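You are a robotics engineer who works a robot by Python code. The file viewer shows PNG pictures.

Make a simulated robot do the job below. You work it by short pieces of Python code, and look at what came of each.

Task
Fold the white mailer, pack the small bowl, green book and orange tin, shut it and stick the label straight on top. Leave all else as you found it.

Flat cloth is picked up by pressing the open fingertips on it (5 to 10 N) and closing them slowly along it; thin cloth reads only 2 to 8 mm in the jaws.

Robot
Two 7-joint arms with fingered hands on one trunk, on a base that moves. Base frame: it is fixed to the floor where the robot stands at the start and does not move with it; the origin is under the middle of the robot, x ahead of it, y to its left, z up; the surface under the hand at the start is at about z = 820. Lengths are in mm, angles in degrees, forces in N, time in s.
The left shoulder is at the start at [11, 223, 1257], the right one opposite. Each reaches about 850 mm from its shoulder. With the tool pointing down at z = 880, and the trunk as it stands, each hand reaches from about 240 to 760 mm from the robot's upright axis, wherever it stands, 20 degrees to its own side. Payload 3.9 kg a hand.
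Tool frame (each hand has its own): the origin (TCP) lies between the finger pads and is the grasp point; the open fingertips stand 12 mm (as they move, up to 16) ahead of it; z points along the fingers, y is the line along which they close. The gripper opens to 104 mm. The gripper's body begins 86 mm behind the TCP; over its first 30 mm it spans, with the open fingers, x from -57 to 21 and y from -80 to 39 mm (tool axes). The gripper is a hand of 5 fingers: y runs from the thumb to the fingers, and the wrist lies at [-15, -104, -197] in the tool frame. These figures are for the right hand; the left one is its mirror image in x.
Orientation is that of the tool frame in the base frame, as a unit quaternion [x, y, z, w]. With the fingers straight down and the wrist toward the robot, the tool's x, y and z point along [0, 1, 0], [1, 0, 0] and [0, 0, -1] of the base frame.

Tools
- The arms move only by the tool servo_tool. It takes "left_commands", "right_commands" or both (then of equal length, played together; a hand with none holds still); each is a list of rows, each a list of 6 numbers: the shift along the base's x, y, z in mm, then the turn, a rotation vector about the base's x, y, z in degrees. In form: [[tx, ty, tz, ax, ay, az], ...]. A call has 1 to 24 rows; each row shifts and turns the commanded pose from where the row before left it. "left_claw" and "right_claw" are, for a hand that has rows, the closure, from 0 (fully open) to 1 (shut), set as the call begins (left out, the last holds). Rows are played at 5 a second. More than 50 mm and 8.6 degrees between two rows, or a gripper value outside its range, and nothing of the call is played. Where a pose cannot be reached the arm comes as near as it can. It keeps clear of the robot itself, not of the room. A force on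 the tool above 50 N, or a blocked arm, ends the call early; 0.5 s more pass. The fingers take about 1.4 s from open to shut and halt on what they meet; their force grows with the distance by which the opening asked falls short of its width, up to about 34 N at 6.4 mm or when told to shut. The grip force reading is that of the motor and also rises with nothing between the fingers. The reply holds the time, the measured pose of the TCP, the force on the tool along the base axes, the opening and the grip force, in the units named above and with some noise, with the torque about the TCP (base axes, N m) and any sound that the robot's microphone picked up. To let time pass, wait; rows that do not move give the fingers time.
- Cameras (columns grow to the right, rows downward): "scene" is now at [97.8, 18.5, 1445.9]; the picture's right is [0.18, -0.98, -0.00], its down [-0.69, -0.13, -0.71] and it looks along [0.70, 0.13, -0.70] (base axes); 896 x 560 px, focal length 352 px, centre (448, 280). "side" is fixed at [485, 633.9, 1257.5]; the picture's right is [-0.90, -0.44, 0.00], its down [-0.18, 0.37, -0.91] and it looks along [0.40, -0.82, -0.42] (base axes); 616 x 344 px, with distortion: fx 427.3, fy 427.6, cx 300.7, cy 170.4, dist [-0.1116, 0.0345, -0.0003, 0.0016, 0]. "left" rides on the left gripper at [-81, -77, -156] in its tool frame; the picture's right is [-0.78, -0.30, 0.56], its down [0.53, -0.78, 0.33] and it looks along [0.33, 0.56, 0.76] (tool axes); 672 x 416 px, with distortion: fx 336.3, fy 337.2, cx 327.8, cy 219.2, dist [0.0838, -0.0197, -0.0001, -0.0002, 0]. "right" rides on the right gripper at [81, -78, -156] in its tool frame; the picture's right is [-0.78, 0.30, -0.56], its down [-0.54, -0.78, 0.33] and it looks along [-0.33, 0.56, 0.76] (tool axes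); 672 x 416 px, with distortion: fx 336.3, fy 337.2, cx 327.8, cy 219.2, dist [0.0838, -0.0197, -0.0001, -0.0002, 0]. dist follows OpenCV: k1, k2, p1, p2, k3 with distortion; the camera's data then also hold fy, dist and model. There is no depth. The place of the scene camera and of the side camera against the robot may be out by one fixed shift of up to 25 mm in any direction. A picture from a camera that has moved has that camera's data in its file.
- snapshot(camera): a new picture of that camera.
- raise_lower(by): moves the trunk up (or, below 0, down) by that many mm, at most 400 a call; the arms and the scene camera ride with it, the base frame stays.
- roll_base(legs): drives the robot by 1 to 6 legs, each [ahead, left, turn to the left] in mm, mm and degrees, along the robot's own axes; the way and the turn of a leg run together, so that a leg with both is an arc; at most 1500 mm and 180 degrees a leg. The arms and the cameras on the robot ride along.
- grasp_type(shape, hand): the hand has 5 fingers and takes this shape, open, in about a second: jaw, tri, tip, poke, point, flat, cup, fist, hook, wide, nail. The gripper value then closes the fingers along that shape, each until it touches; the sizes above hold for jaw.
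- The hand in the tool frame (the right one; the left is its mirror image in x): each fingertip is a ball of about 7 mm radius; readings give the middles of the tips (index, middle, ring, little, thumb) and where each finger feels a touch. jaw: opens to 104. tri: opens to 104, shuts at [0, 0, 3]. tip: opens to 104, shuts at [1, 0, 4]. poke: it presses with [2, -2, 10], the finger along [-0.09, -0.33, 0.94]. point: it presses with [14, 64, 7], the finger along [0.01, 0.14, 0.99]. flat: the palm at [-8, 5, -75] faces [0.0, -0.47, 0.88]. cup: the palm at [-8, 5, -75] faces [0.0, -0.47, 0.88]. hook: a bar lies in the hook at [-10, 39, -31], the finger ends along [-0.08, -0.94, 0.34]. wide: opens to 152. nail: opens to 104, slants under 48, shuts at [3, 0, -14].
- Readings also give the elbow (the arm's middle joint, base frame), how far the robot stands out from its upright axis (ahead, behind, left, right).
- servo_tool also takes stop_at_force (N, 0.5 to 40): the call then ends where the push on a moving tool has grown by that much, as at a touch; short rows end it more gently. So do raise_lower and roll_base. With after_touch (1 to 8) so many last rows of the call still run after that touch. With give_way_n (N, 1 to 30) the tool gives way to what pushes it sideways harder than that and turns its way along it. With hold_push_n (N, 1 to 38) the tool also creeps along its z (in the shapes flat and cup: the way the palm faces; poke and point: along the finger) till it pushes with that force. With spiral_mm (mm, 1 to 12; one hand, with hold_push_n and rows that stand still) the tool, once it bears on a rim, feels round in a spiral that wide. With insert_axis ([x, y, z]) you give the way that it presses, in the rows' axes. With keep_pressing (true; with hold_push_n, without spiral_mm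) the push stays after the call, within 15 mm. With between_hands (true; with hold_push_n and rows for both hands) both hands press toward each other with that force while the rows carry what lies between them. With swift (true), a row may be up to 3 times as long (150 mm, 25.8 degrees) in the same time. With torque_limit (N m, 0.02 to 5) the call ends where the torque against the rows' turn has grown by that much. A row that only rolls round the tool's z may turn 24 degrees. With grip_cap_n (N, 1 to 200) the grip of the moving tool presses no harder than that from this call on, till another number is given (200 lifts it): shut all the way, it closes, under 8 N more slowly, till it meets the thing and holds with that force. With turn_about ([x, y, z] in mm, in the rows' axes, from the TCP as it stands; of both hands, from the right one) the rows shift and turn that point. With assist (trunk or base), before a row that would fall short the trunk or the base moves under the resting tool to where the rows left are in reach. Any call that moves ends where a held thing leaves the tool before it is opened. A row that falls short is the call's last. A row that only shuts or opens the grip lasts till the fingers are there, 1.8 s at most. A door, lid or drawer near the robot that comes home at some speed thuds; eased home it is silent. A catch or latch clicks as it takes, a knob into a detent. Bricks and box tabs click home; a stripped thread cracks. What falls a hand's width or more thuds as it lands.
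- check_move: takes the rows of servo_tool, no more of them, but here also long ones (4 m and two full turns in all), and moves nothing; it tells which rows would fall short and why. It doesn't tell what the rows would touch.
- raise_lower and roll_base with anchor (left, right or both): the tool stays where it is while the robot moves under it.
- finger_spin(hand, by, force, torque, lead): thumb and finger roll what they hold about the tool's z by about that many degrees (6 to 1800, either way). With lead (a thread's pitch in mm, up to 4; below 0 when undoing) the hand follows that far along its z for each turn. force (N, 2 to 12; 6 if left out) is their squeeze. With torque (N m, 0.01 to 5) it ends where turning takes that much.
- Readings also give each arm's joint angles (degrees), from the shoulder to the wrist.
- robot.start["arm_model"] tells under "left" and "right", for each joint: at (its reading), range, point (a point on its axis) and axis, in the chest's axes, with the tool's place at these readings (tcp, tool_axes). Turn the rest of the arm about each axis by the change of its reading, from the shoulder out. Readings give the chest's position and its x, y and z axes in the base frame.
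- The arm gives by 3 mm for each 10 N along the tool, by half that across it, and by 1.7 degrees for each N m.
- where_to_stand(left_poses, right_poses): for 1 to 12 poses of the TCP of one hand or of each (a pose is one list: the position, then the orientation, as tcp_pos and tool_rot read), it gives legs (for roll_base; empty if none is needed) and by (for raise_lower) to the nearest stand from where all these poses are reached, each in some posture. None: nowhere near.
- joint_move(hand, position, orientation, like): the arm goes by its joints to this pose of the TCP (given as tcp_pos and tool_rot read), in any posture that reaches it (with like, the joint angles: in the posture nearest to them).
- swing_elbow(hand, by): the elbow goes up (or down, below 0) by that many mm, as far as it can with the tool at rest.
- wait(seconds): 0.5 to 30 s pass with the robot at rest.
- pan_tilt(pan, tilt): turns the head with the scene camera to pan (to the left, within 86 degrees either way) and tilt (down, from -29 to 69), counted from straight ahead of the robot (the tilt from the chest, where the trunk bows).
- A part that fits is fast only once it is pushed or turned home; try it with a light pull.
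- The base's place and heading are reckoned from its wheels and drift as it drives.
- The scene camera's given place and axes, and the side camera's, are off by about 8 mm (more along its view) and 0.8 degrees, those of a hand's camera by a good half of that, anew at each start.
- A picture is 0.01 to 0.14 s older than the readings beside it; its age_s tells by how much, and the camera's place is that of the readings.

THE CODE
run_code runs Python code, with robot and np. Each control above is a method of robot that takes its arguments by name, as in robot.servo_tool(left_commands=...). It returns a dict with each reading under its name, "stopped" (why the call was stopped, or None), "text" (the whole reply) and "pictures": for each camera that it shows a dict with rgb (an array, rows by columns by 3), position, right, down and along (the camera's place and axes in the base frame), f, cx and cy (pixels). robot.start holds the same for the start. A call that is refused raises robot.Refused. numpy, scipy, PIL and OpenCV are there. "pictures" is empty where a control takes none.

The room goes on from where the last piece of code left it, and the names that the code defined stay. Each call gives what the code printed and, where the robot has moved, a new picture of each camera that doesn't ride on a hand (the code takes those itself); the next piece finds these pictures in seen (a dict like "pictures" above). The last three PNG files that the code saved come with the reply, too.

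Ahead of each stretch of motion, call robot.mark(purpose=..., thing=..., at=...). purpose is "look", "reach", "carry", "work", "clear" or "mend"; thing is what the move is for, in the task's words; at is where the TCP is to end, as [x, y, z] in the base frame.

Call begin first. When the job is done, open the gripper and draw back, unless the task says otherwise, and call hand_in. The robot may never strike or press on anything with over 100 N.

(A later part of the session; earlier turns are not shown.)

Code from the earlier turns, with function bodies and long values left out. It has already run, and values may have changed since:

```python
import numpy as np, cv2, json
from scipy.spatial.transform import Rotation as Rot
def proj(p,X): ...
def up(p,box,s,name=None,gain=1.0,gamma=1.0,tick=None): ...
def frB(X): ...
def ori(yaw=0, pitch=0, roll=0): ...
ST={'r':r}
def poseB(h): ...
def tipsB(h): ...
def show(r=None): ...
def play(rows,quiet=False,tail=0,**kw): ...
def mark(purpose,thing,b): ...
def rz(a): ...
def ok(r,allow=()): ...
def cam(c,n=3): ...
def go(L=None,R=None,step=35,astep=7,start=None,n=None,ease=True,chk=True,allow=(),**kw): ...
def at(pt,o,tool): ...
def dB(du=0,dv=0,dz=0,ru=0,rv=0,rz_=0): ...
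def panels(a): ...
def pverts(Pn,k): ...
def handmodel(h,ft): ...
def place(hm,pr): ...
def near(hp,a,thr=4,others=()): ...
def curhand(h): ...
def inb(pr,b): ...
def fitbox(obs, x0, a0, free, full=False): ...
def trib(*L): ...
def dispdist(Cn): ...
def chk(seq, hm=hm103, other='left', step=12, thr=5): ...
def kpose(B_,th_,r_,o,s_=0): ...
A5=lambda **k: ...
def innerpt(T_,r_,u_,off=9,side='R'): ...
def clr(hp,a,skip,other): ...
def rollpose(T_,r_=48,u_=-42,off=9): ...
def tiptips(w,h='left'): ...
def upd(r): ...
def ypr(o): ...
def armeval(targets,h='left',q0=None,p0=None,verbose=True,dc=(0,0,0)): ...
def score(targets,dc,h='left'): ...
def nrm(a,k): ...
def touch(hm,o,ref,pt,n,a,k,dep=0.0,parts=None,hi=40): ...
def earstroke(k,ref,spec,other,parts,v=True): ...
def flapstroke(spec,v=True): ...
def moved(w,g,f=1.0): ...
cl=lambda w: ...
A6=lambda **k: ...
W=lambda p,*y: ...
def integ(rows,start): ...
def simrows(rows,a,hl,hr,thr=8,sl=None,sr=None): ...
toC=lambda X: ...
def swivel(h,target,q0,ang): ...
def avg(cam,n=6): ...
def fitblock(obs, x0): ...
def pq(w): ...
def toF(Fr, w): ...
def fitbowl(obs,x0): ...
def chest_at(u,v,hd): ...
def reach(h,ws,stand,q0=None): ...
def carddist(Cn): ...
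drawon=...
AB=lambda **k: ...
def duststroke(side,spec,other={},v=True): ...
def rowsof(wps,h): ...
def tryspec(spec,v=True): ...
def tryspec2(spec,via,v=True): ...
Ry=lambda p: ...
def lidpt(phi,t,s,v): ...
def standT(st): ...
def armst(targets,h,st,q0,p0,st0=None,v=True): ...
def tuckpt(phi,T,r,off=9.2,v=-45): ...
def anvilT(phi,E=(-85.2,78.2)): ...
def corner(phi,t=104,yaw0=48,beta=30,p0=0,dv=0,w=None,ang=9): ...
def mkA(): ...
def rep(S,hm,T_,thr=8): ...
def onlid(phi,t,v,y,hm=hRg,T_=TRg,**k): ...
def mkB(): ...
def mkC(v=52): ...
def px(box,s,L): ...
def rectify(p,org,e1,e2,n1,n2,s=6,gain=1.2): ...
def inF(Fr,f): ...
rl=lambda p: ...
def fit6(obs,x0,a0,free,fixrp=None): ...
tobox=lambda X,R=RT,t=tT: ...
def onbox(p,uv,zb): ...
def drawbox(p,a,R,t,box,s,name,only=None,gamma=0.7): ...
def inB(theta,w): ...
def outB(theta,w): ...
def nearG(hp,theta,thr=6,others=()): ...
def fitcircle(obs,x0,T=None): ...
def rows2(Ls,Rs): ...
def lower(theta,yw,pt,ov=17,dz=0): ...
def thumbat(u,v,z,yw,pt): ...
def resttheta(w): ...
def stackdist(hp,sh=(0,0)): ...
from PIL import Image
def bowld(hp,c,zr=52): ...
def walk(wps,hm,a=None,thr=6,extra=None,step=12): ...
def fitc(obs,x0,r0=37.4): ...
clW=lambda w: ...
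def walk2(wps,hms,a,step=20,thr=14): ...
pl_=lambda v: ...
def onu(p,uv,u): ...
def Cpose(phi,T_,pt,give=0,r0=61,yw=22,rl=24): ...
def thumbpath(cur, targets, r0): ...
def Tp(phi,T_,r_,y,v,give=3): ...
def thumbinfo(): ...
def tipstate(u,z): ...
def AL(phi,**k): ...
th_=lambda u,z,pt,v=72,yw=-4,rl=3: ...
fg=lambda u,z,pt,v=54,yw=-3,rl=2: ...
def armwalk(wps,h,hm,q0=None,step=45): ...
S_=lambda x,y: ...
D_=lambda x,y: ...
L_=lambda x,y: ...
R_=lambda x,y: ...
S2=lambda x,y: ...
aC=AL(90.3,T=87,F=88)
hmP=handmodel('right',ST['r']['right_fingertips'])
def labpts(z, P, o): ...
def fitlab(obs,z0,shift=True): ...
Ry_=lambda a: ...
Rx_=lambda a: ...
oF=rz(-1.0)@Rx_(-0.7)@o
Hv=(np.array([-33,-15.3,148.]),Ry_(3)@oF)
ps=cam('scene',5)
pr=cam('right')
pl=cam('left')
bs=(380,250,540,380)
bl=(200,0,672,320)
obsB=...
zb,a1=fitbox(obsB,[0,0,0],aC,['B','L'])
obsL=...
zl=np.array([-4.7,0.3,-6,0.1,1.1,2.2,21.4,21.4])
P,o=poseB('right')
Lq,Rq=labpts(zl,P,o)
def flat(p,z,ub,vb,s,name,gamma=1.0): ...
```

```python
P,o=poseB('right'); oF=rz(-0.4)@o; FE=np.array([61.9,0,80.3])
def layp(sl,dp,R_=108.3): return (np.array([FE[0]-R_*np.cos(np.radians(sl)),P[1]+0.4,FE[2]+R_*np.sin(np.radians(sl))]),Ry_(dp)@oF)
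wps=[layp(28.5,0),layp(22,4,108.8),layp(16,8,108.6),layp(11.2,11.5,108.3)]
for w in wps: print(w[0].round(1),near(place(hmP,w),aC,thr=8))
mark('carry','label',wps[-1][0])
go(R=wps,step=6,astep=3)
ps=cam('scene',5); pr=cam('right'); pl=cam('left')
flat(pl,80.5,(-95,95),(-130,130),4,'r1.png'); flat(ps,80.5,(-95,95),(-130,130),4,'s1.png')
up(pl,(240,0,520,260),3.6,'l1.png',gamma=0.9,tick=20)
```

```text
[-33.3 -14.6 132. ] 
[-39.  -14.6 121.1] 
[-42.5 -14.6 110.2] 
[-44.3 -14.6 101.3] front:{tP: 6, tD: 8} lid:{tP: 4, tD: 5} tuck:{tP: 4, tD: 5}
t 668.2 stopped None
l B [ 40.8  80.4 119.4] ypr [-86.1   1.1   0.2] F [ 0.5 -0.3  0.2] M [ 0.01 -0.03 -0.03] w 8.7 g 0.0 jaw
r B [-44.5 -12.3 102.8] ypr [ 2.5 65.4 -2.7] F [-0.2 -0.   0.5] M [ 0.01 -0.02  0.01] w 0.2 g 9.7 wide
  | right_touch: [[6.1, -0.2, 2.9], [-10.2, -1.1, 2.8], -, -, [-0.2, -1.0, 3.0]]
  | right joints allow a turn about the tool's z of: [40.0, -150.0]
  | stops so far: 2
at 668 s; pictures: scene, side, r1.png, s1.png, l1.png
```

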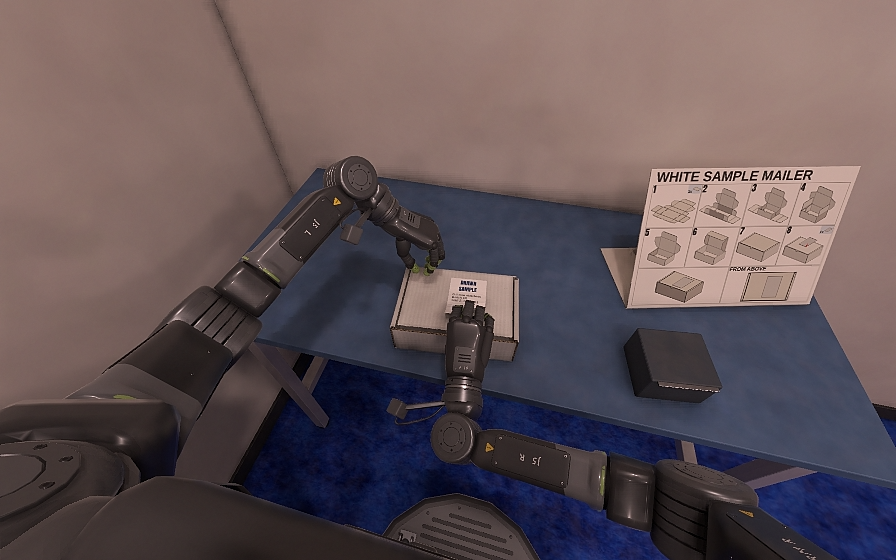

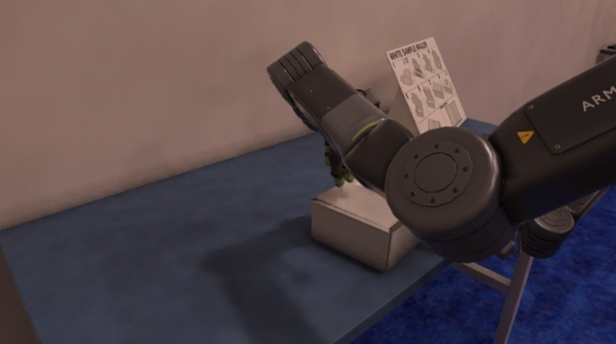

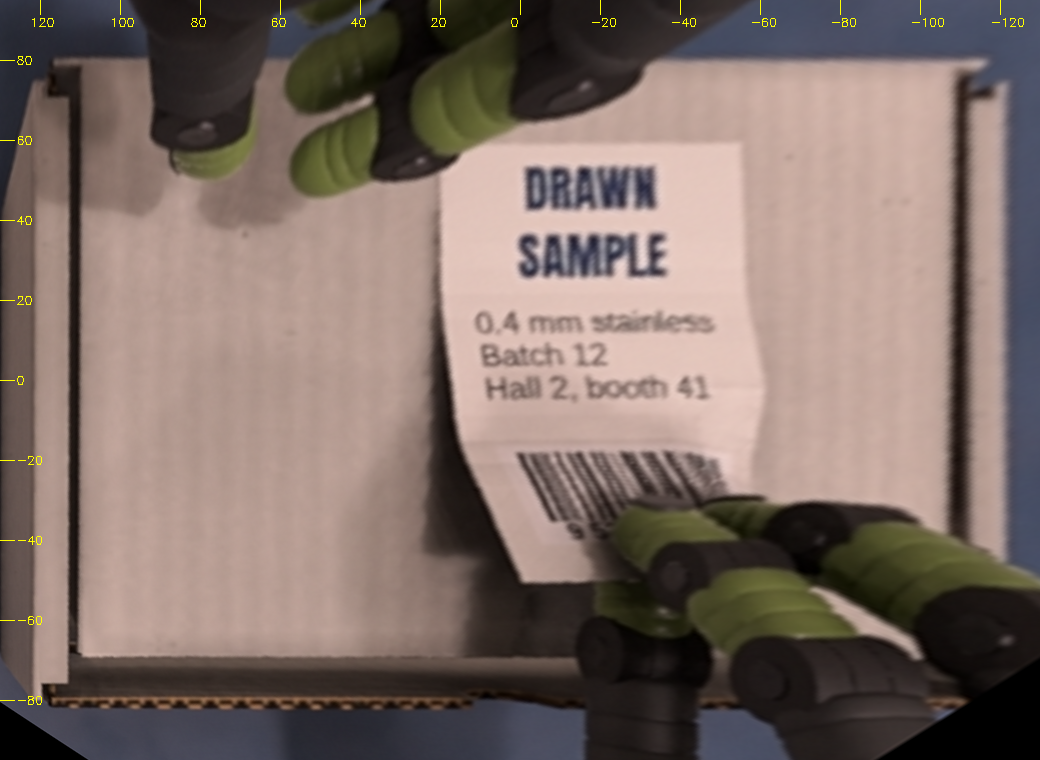

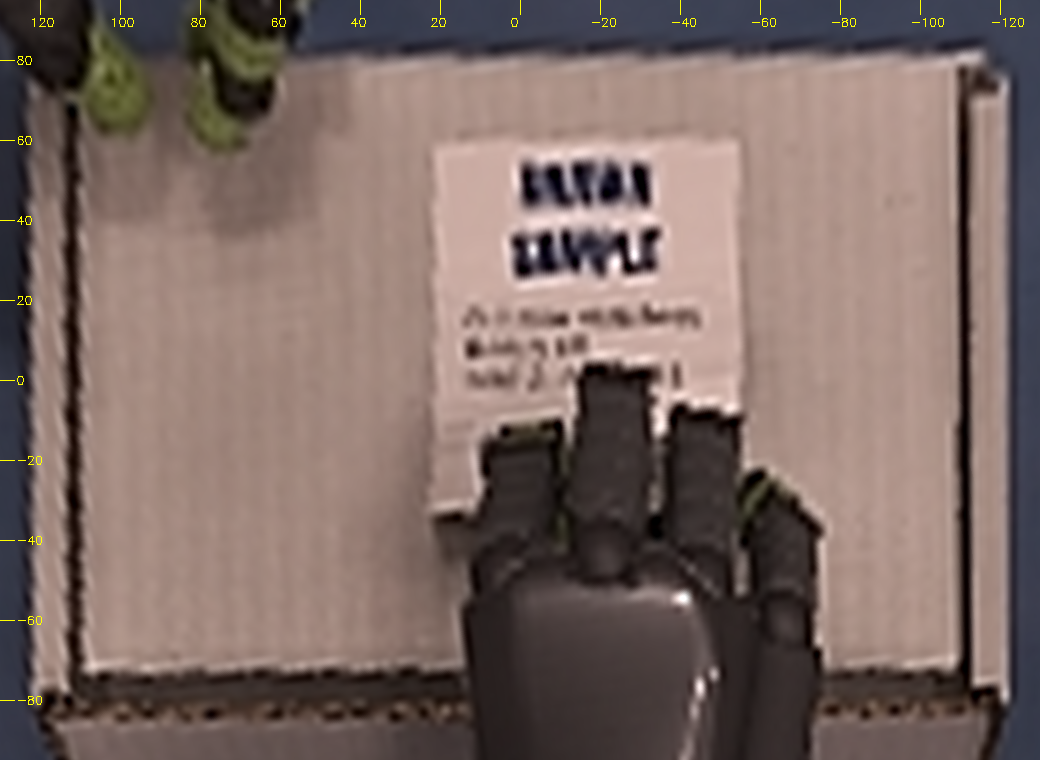

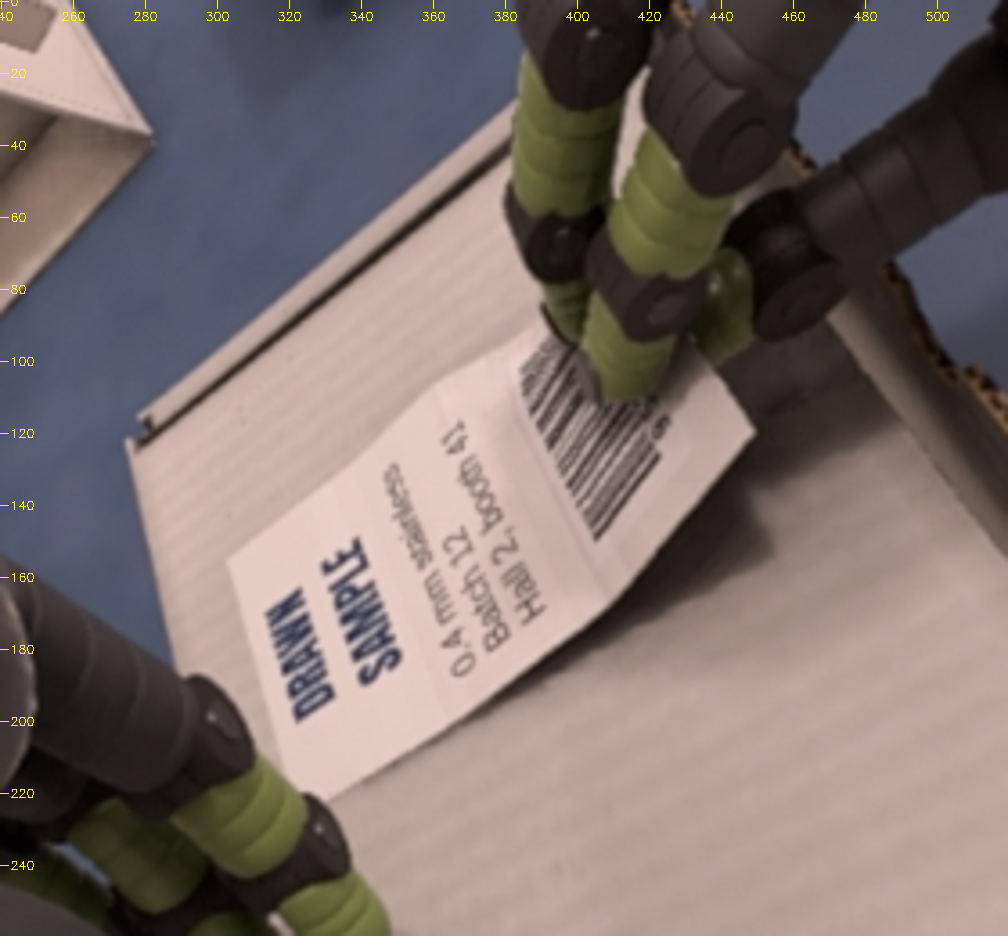

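```python
TLc=np.array(ST['r']['left_fingertips']); oLp=ori(-88,0,0)
Lp=at([30,-20,91],oLp,TLc[0]); print(Lp[0],(TLc@oLp.T+Lp[0]).round(1))
print(near(place(handmodel('left',TLc),Lp),aC,thr=6,others=[curhand('right')]))
mark('work','label',Lp[0]+[0,0,-3])
go(L=[(Lp[0]+[1,30,18],oLp),(Lp[0]+[0,3,7],oLp),Lp],step=20)
r=ok(play({'left_commands':[[0.]*6]*5},hold_push_n=6))
print(tipsB('left').round(1))
ps=cam('scene'); pl=cam('left')
flat(ps,80.5,(-95,95),(-130,130),4,'s1.png'); flat(pl,80.5,(-95,95),(-130,130),4,'l1.png')
```

```text
[36.12261576 -9.07967142 94.8       ] [[ 30.  -20.   91. ]
 [ 49.6 -19.1  90.1]
 [ 63.1 -20.2  95.2]
 [ 78.4 -21.6 106. ]
 [ 35.2   3.5  92.5]]
lid:{iD: 4, mD: 3, tD: 5}
t 670.7 stopped None
l B [37.  -9.9 95.7] ypr [-87.8   0.   -0.2] F [ 0.2 -0.   0. ] M [ 0.01 -0.01 -0.03] w 8.7 g 0.1 jaw
r B [-44.9 -14.9 102.9] ypr [ 2.5 65.4 -2.7] F [ 0.1 -0.1  0.5] M [-0.02 -0.   -0.04] w 0.2 g 9.9 wide
  | right_touch: [[6.1, 0.8, 2.6], [-11.4, -0.6, 3.1], -, -, [0.2, -1.4, 3.8]]
  | left joints allow a turn about the tool's z of: [60.0, -50.0]
  | stops so far: 2
t 671.9 stopped None
l B [37.7 -9.5 89.8] ypr [-87.7   0.1  -0.1] F [-0.3  0.1  5. ] M [ 0.04 -0.03  0.  ] w 9.4 g 0.0 jaw
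r B [-43.6 -14.9 103.6] ypr [ 2.4 65.6 -2.7] F [ 0.3 -0.7 -0.6] M [-0.   -0.03  0.01] w 0.2 g 9.9 wide
  | left_mean force: [0.05, 0.02, 2.27]
  | left_touch: [-, [15.2, 7.9, 11.3], -, -, [-3.7, -15.5, 12.2]]
  | right_mean force: [0.35, 0.08, 0.08]
  | right_touch: [[5.8, -0.1, 2.8], [-10.9, -0.1, 2.7], -, -, [0.2, -0.3, 3.2]]
  | left joints allow a turn about the tool's z of: [60.0, -50.0]
  | stops so far: 2
[[ 31.6 -20.5  86. ]
 [ 49.8 -20.2  86. ]
 [ 64.7 -20.6  90.2]
 [ 80.  -21.8 101. ]
 [ 36.2   2.5  87.4]]
at 672 s; pictures: scene, side, s1.png, l1.png
```

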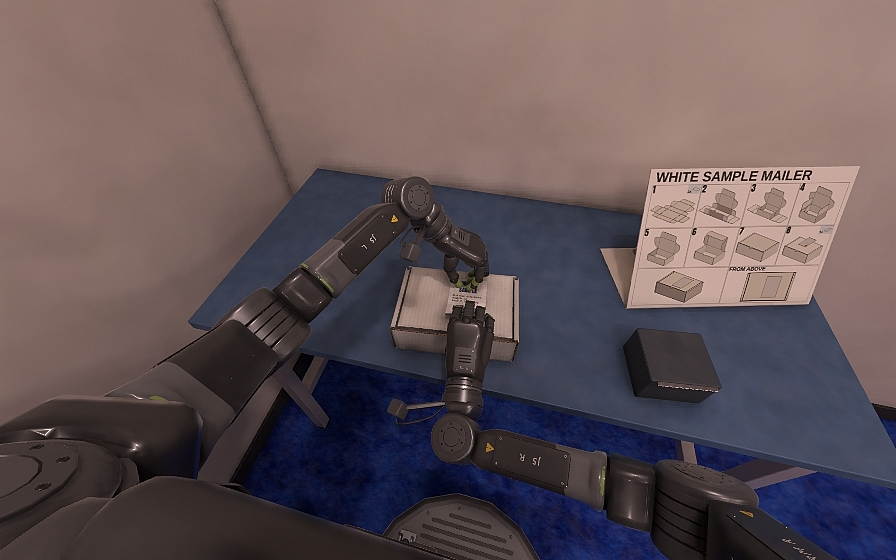

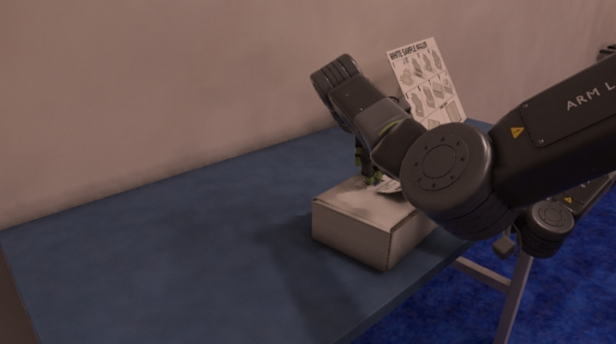

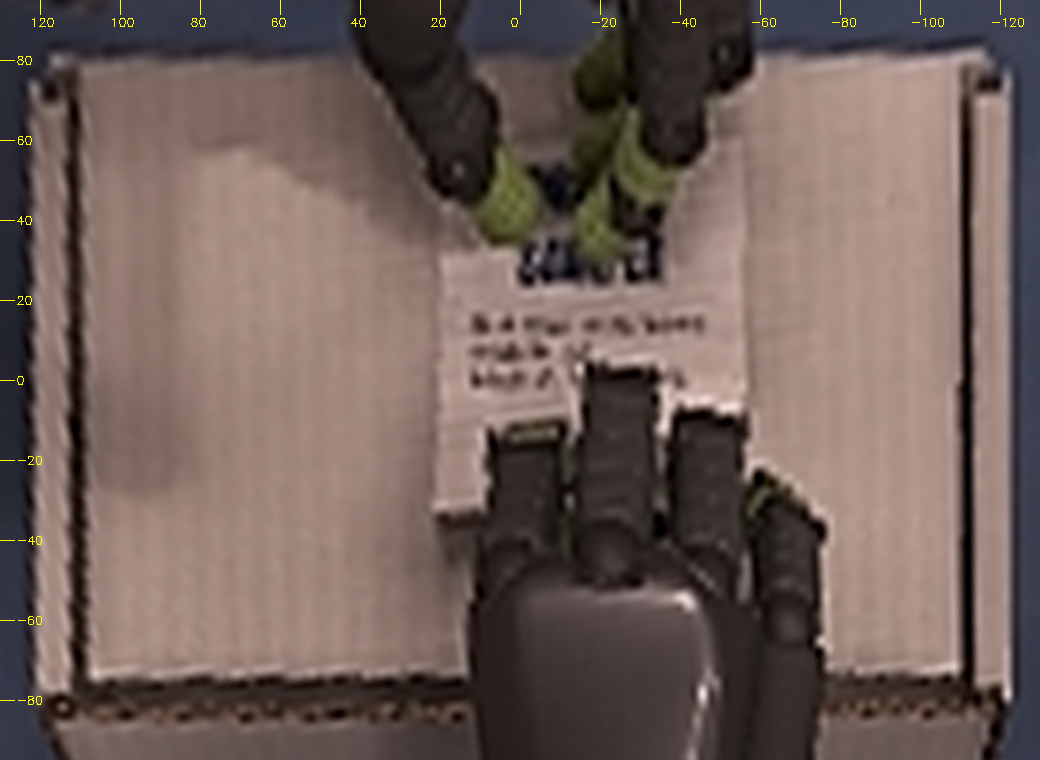

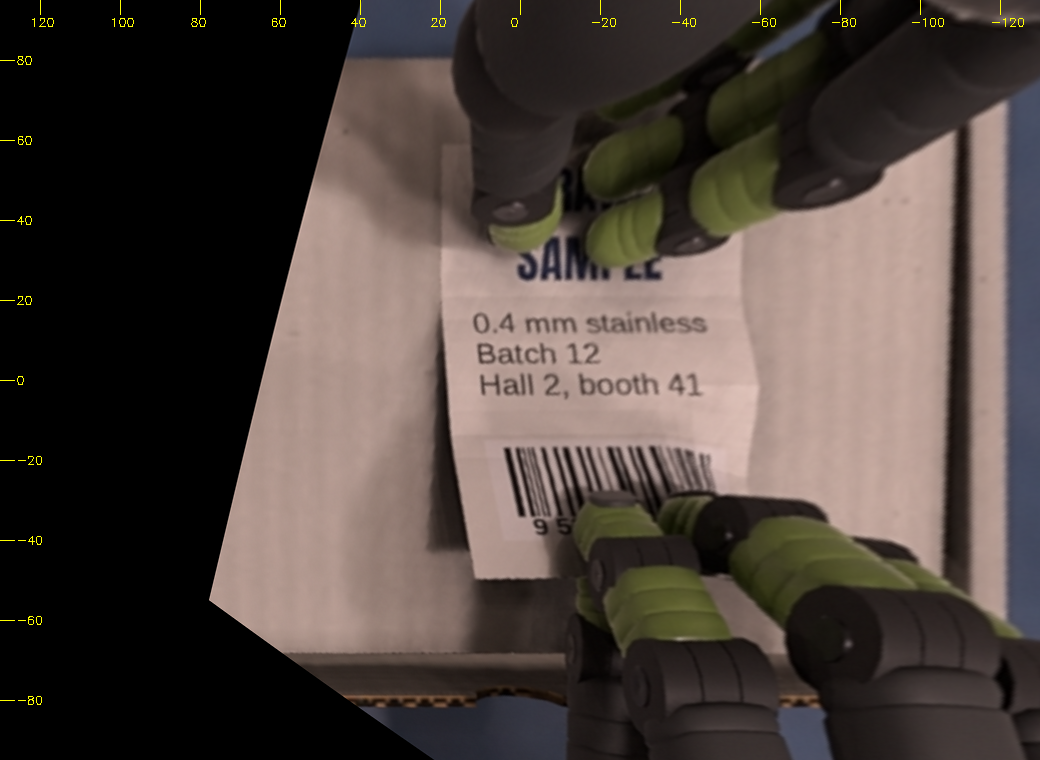

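```python
show()
print(tipsB('left').round(1)); print(tipsB('right').round(1))
ps=cam('scene'); pr=cam('right'); pl=cam('left'); pd=cam('side')
c=proj(ps,frB(np.array([[0,-15,80.]])))[0]; print(c)
up(ps,(int(c[0]-110),int(c[1]-80),int(c[0]+110),int(c[1]+80)),4.5,'a.png')
up(pr,(0,0,672,416),1.6,'b.png')
up(pl,(0,0,672,416),1.6,'c.png')
```

```text
t 671.9 stopped None
l B [37.7 -9.5 89.8] ypr [-87.7   0.1  -0.1] F [-0.3  0.1  5. ] M [ 0.04 -0.03  0.  ] w 9.4 g 0.0 jaw
r B [-43.6 -14.9 103.6] ypr [ 2.4 65.6 -2.7] F [ 0.3 -0.7 -0.6] M [-0.   -0.03  0.01] w 0.2 g 9.9 wide
  | left_mean force: [0.05, 0.02, 2.27]
  | left_touch: [-, [15.2, 7.9, 11.3], -, -, [-3.7, -15.5, 12.2]]
  | right_mean force: [0.35, 0.08, 0.08]
  | right_touch: [[5.8, -0.1, 2.8], [-10.9, -0.1, 2.7], -, -, [0.2, -0.3, 3.2]]
  | left joints allow a turn about the tool's z of: [60.0, -50.0]
  | stops so far: 2
[[ 31.6 -20.5  86. ]
 [ 49.8 -20.2  86. ]
 [ 64.7 -20.6  90.2]
 [ 80.  -21.8 101. ]
 [ 36.2   2.5  87.4]]
[[-39.4  -8.5 106.9]
 [-38.2 -26.  106.1]
 [-43.6 -42.8 106. ]
 [-52.7 -58.2 111.6]
 [-43.6 -14.6  96.6]]
[464.85799895 301.34620686]
at 672 s; pictures: a.png, b.png, c.png
```

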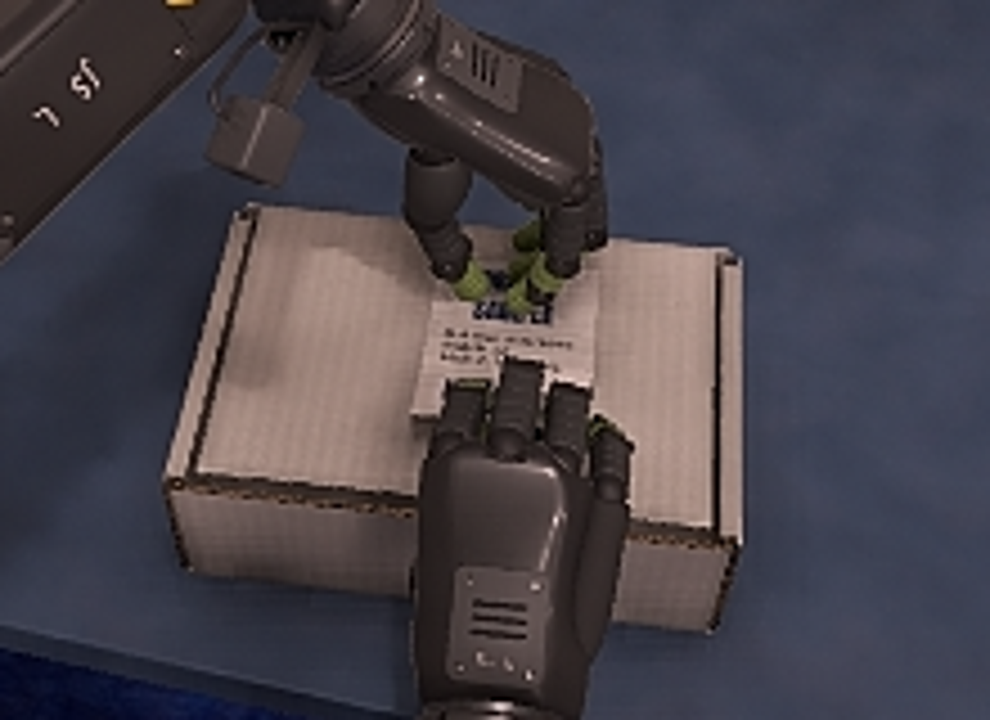

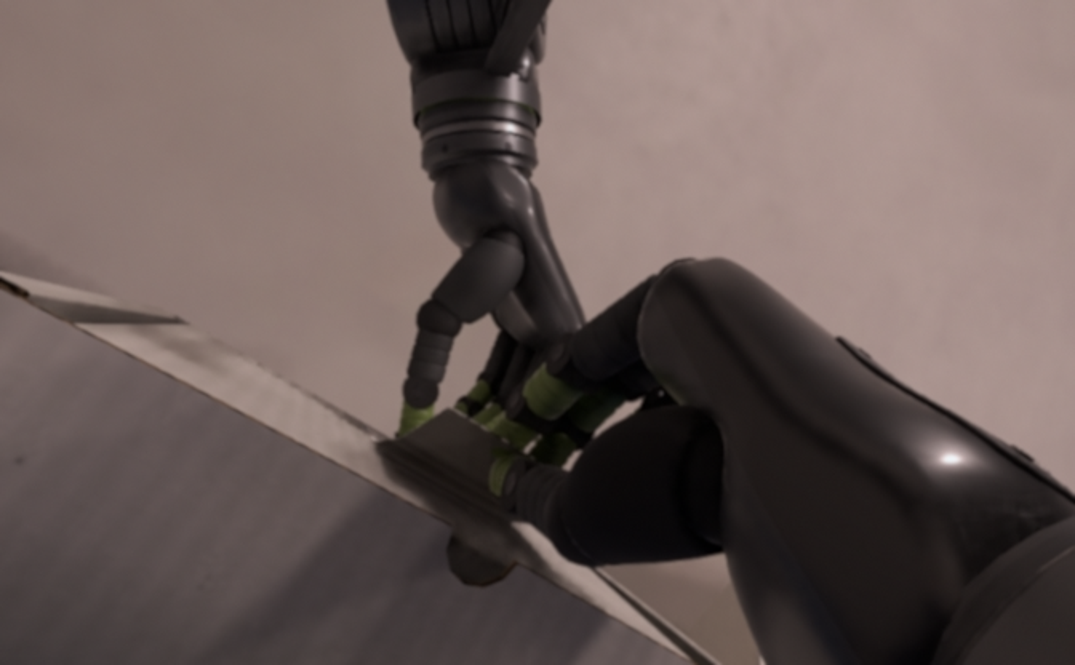

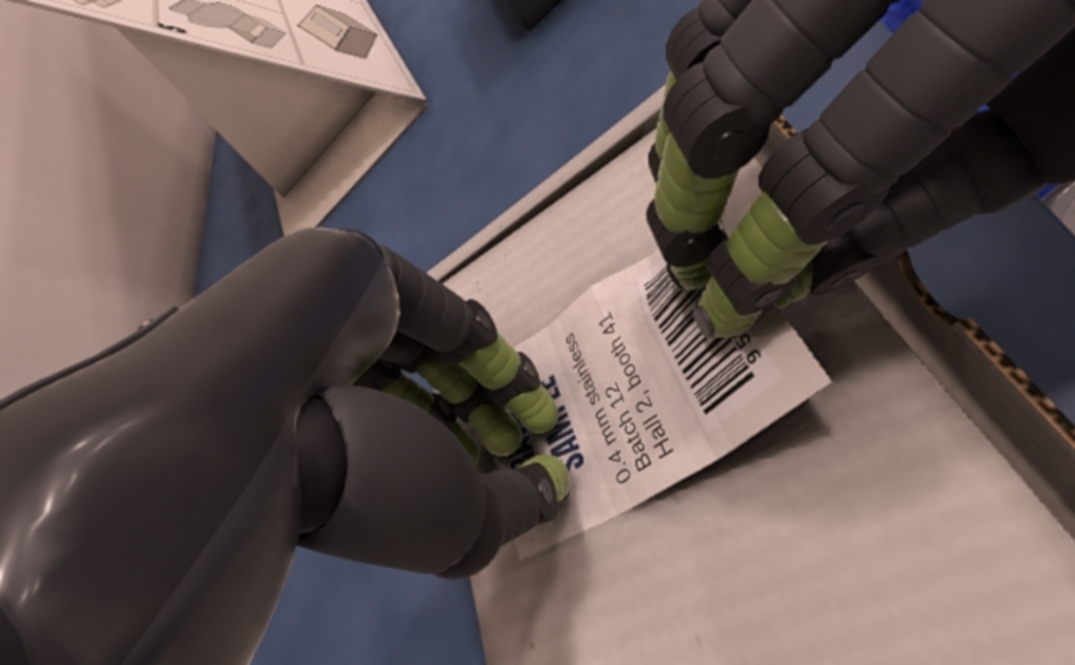

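```python
print('now',near(curhand('right'),aC,12,[curhand('left')]))
pR,oR=poseB('right')
tgt=pR+np.array([-28,0,3])
mark('clear','label',tgt)
rows=[dB(0,0,1.5),dB(-1,0,1.5),dB(-3,0,0),dB(-6,0,0),dB(-8,0,0),dB(-7,0,0),dB(-3,0,0)]
r=play({'right_commands':rows},right_claw=clW(12))
print(tipsB('right').round(1))
ps=cam('scene'); pr=cam('right'); pl=cam('left')
c=proj(ps,frB(np.array([[0,-15,80.]])))[0]
up(ps,(int(c[0]-110),int(c[1]-80),int(c[0]+110),int(c[1]+80)),4.5,'a.png')
up(pr,(0,0,672,416),1.6,'b.png')
up(pl,(0,0,672,416),1.6,'c.png')
```

```text
now front:{tP: 8, tD: 10} lid:{tP: 5, tD: 6} tuck:{tP: 5, tD: 6}
t 673.8 stopped None
l B [ 36.9 -11.4  90.1] ypr [-88.    0.3  -0.2] F [-0.9 -1.4  6.1] M [-0.03  0.03  0.01] w 11.2 g 9.4 jaw
r B [-71.9 -15.  107.4] ypr [ 2.3 65.6 -2.6] F [ 2.4  0.4 -0.8] M [ 0.01 -0.01  0.  ] w 14.5 g 0.0 wide
  | left_touch: [[-7.1, 11.0, 11.9], [15.1, 8.9, 11.4], -, -, [-2.8, -14.7, 12.0]]
  | right_touch: [-, -, -, -, [0.0, -8.7, 2.3]]
  | right joints allow a turn about the tool's z of: [40.0, -160.0]
  | stops so far: 2
[[-63.1  -8.4 117.7]
 [-62.7 -25.5 118.2]
 [-66.6 -42.4 120.6]
 [-76.2 -56.2 127.2]
 [-75.2 -15.2  92.1]]
at 674 s; pictures: scene, side, a.png, b.png, c.png
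```

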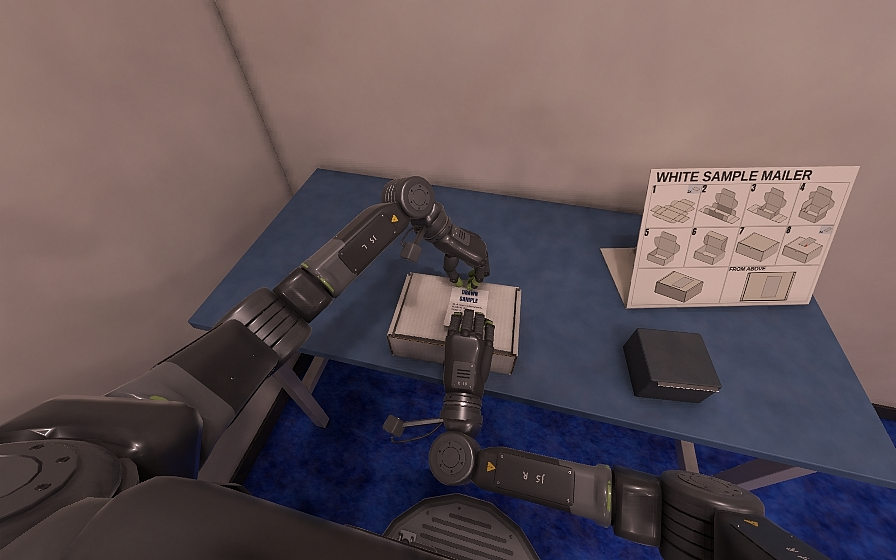

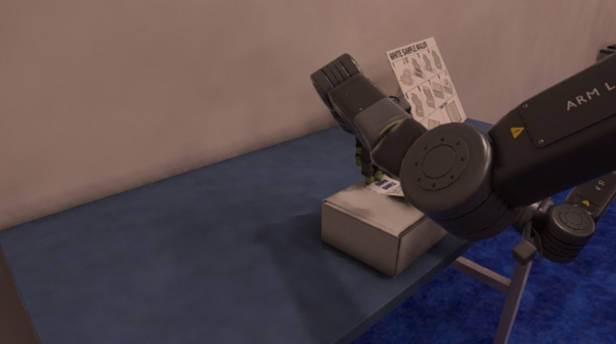

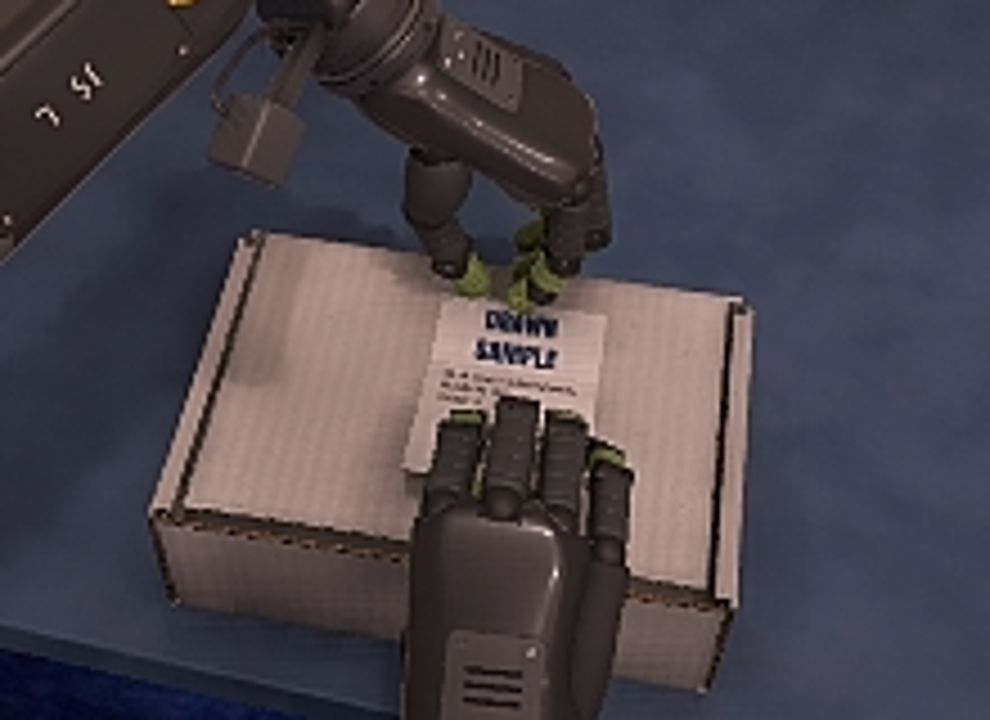

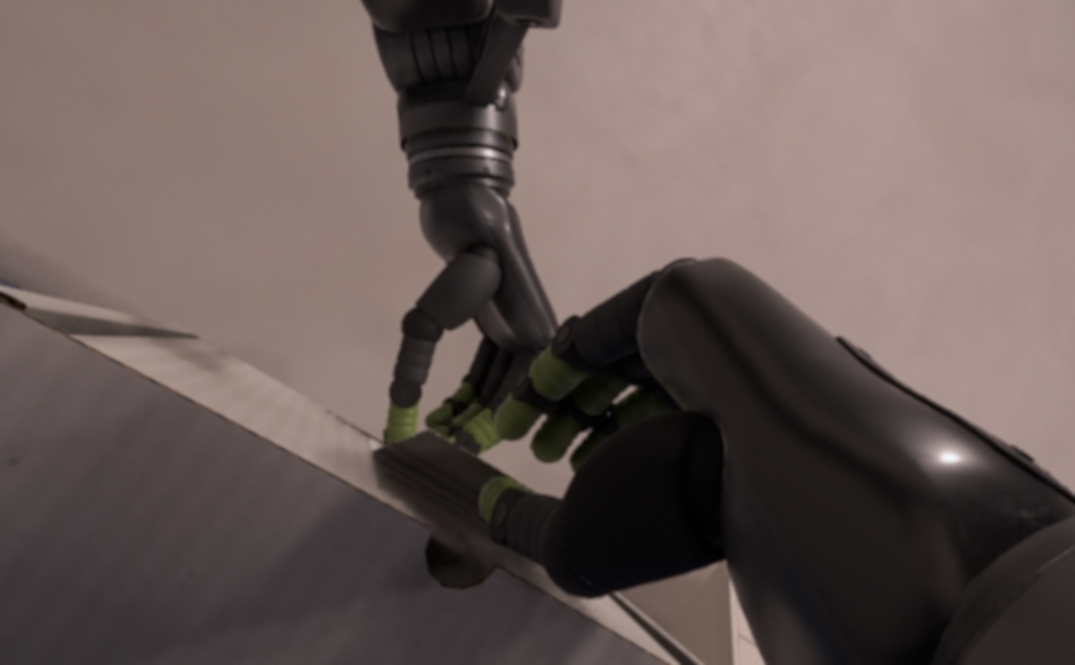

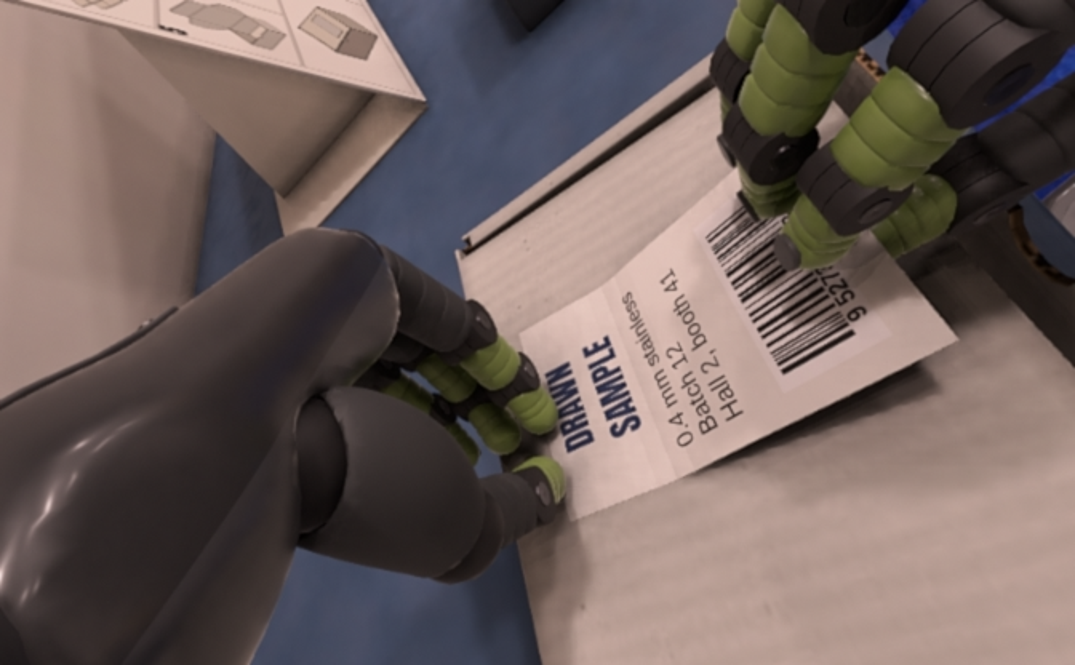

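```python
flat(ps,80.3,(-140,95),(-140,140),4,'a.png')
flat(pl,80.3,(-140,95),(-140,140),4,'b.png')
flat(ps,0,(-200,95),(-170,170),3,'c.png',gamma=0.7)
```

```text
at 674 s; pictures: a.png, b.png, c.png
```

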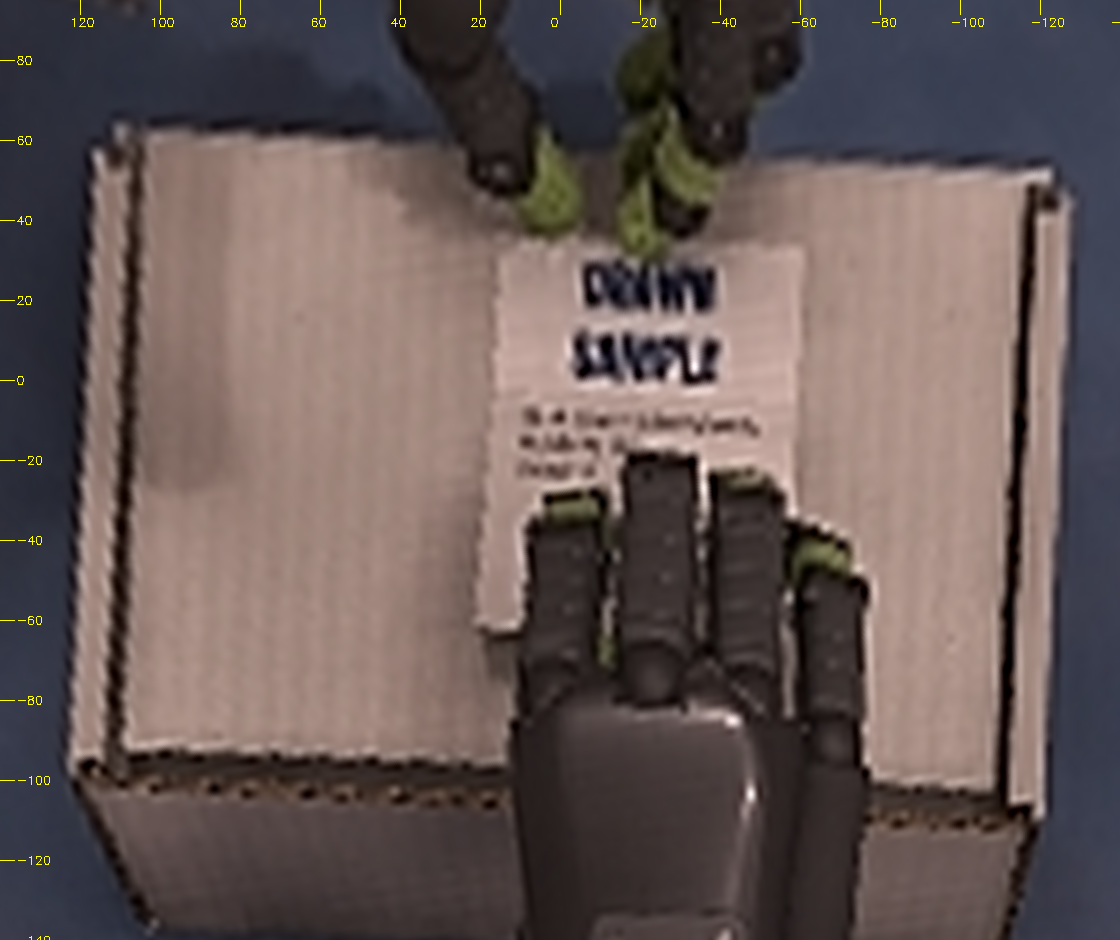

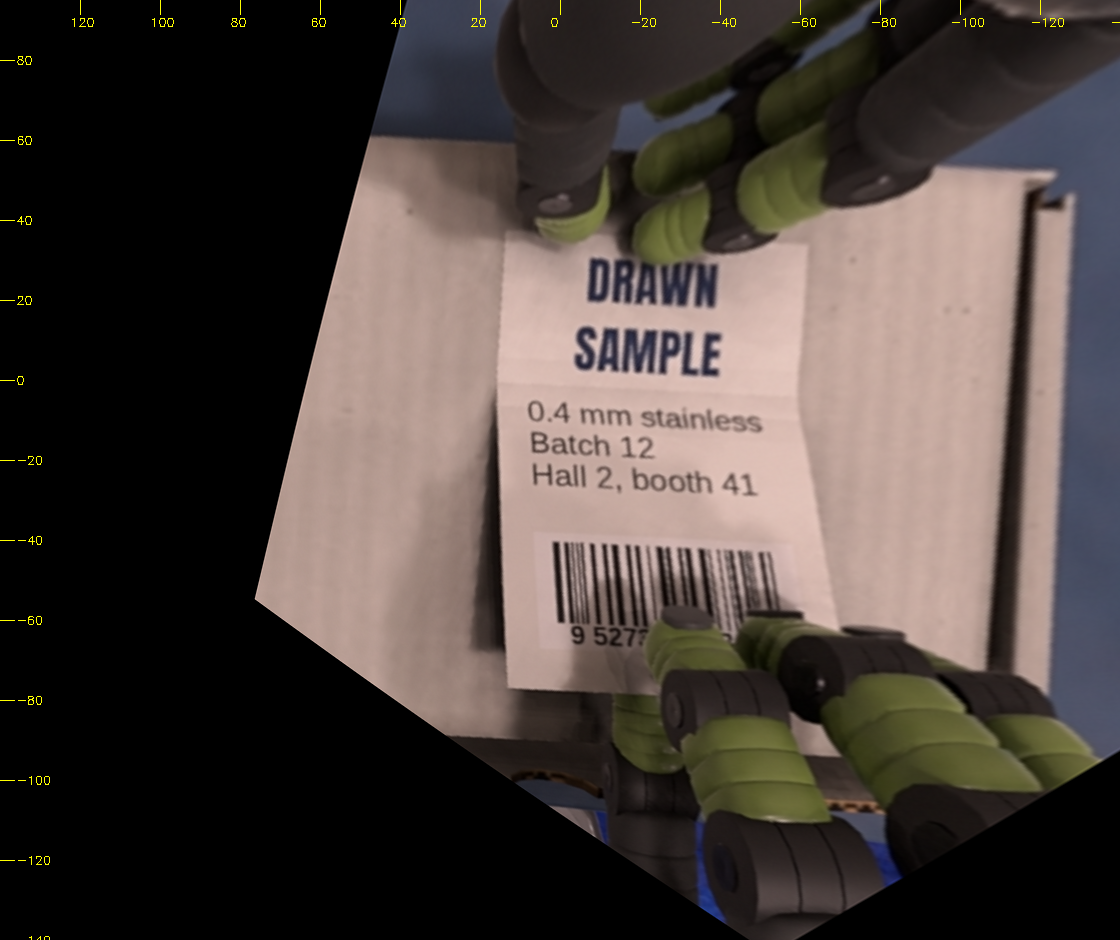

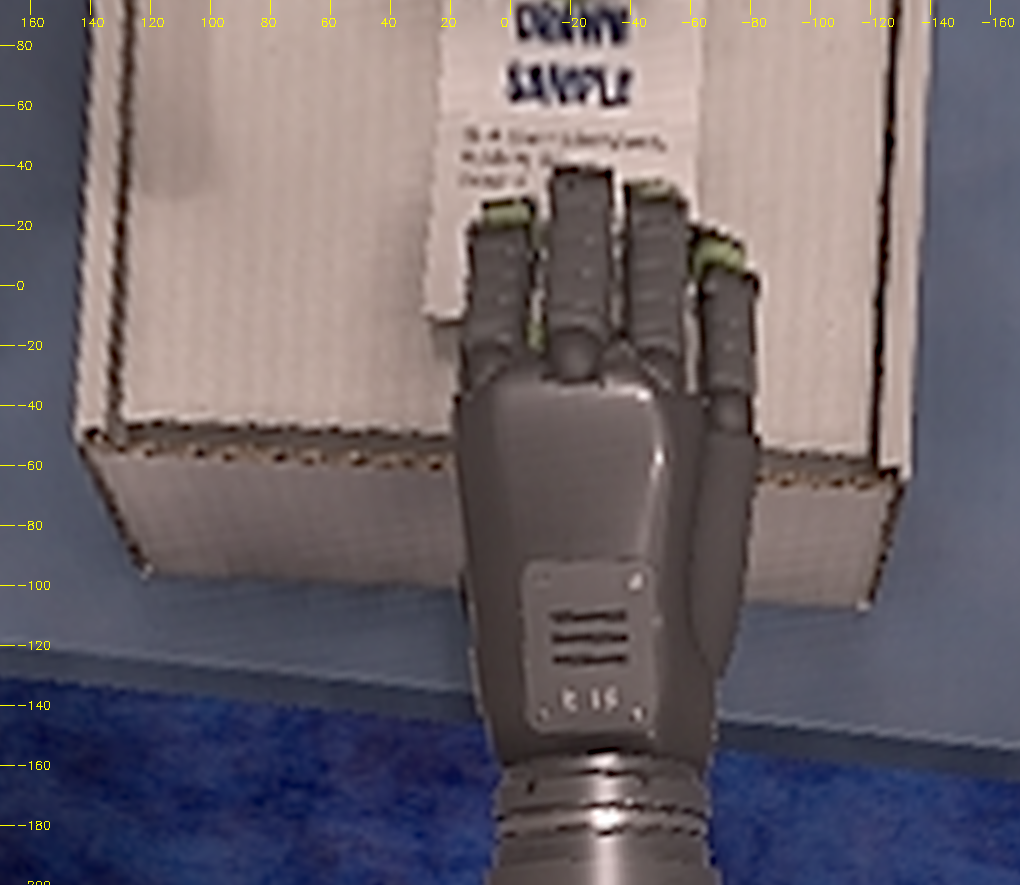

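```python
pL,oL=poseB('left')
mark('work','label',pL+np.array([-20,1,0]))
rows=[dB(0,0,0)]+[dB(-4,0.2,0)]*5+[dB()]*3
r=play({'left_commands':rows},hold_push_n=13,keep_pressing=True)
print(tipsB('left').round(1))
pl=cam('left'); pr=cam('right')
flat(pl,80.3,(-140,95),(-140,140),4,'b.png')
up(pr,(200,180,420,380),4.5,'c.png',gamma=0.7)
```

```text
t 674.8 stopped stopped in row 3 (left hand): the held thing left the tool; the commanded pose is now the measured one
l B [ 37.1 -12.1  91.3] ypr [-88.    0.5  -0.1] F [0.1 0.3 5.1] M [0.02 0.01 0.02] w 8.5 g 0.2 jaw
r B [-73.4 -14.5 107.8] ypr [ 2.5 65.5 -2.6] F [-0.1 -0.2 -0.5] M [ 0.01 -0.03 -0.01] w 13.1 g 0.0 wide
  | left_touch: [[-7.5, 12.3, 11.7], -, -, -, [-4.1, -13.7, 12.4]]
  | right_touch: [-, -, -, -, [0.0, -6.3, 1.7]]
  | left joints allow a turn about the tool's z of: [60.0, -50.0]
  | stops so far: 2
  | stopped in row 3 (left hand): the held thing left the tool; the commanded pose is now the measured one
[[ 31.5 -23.5  87.6]
 [ 48.8 -24.2  87.6]
 [ 64.1 -23.3  91.8]
 [ 79.4 -24.5 102.6]
 [ 36.6  -0.6  89.5]]
at 675 s; pictures: scene, side, b.png, c.png
```

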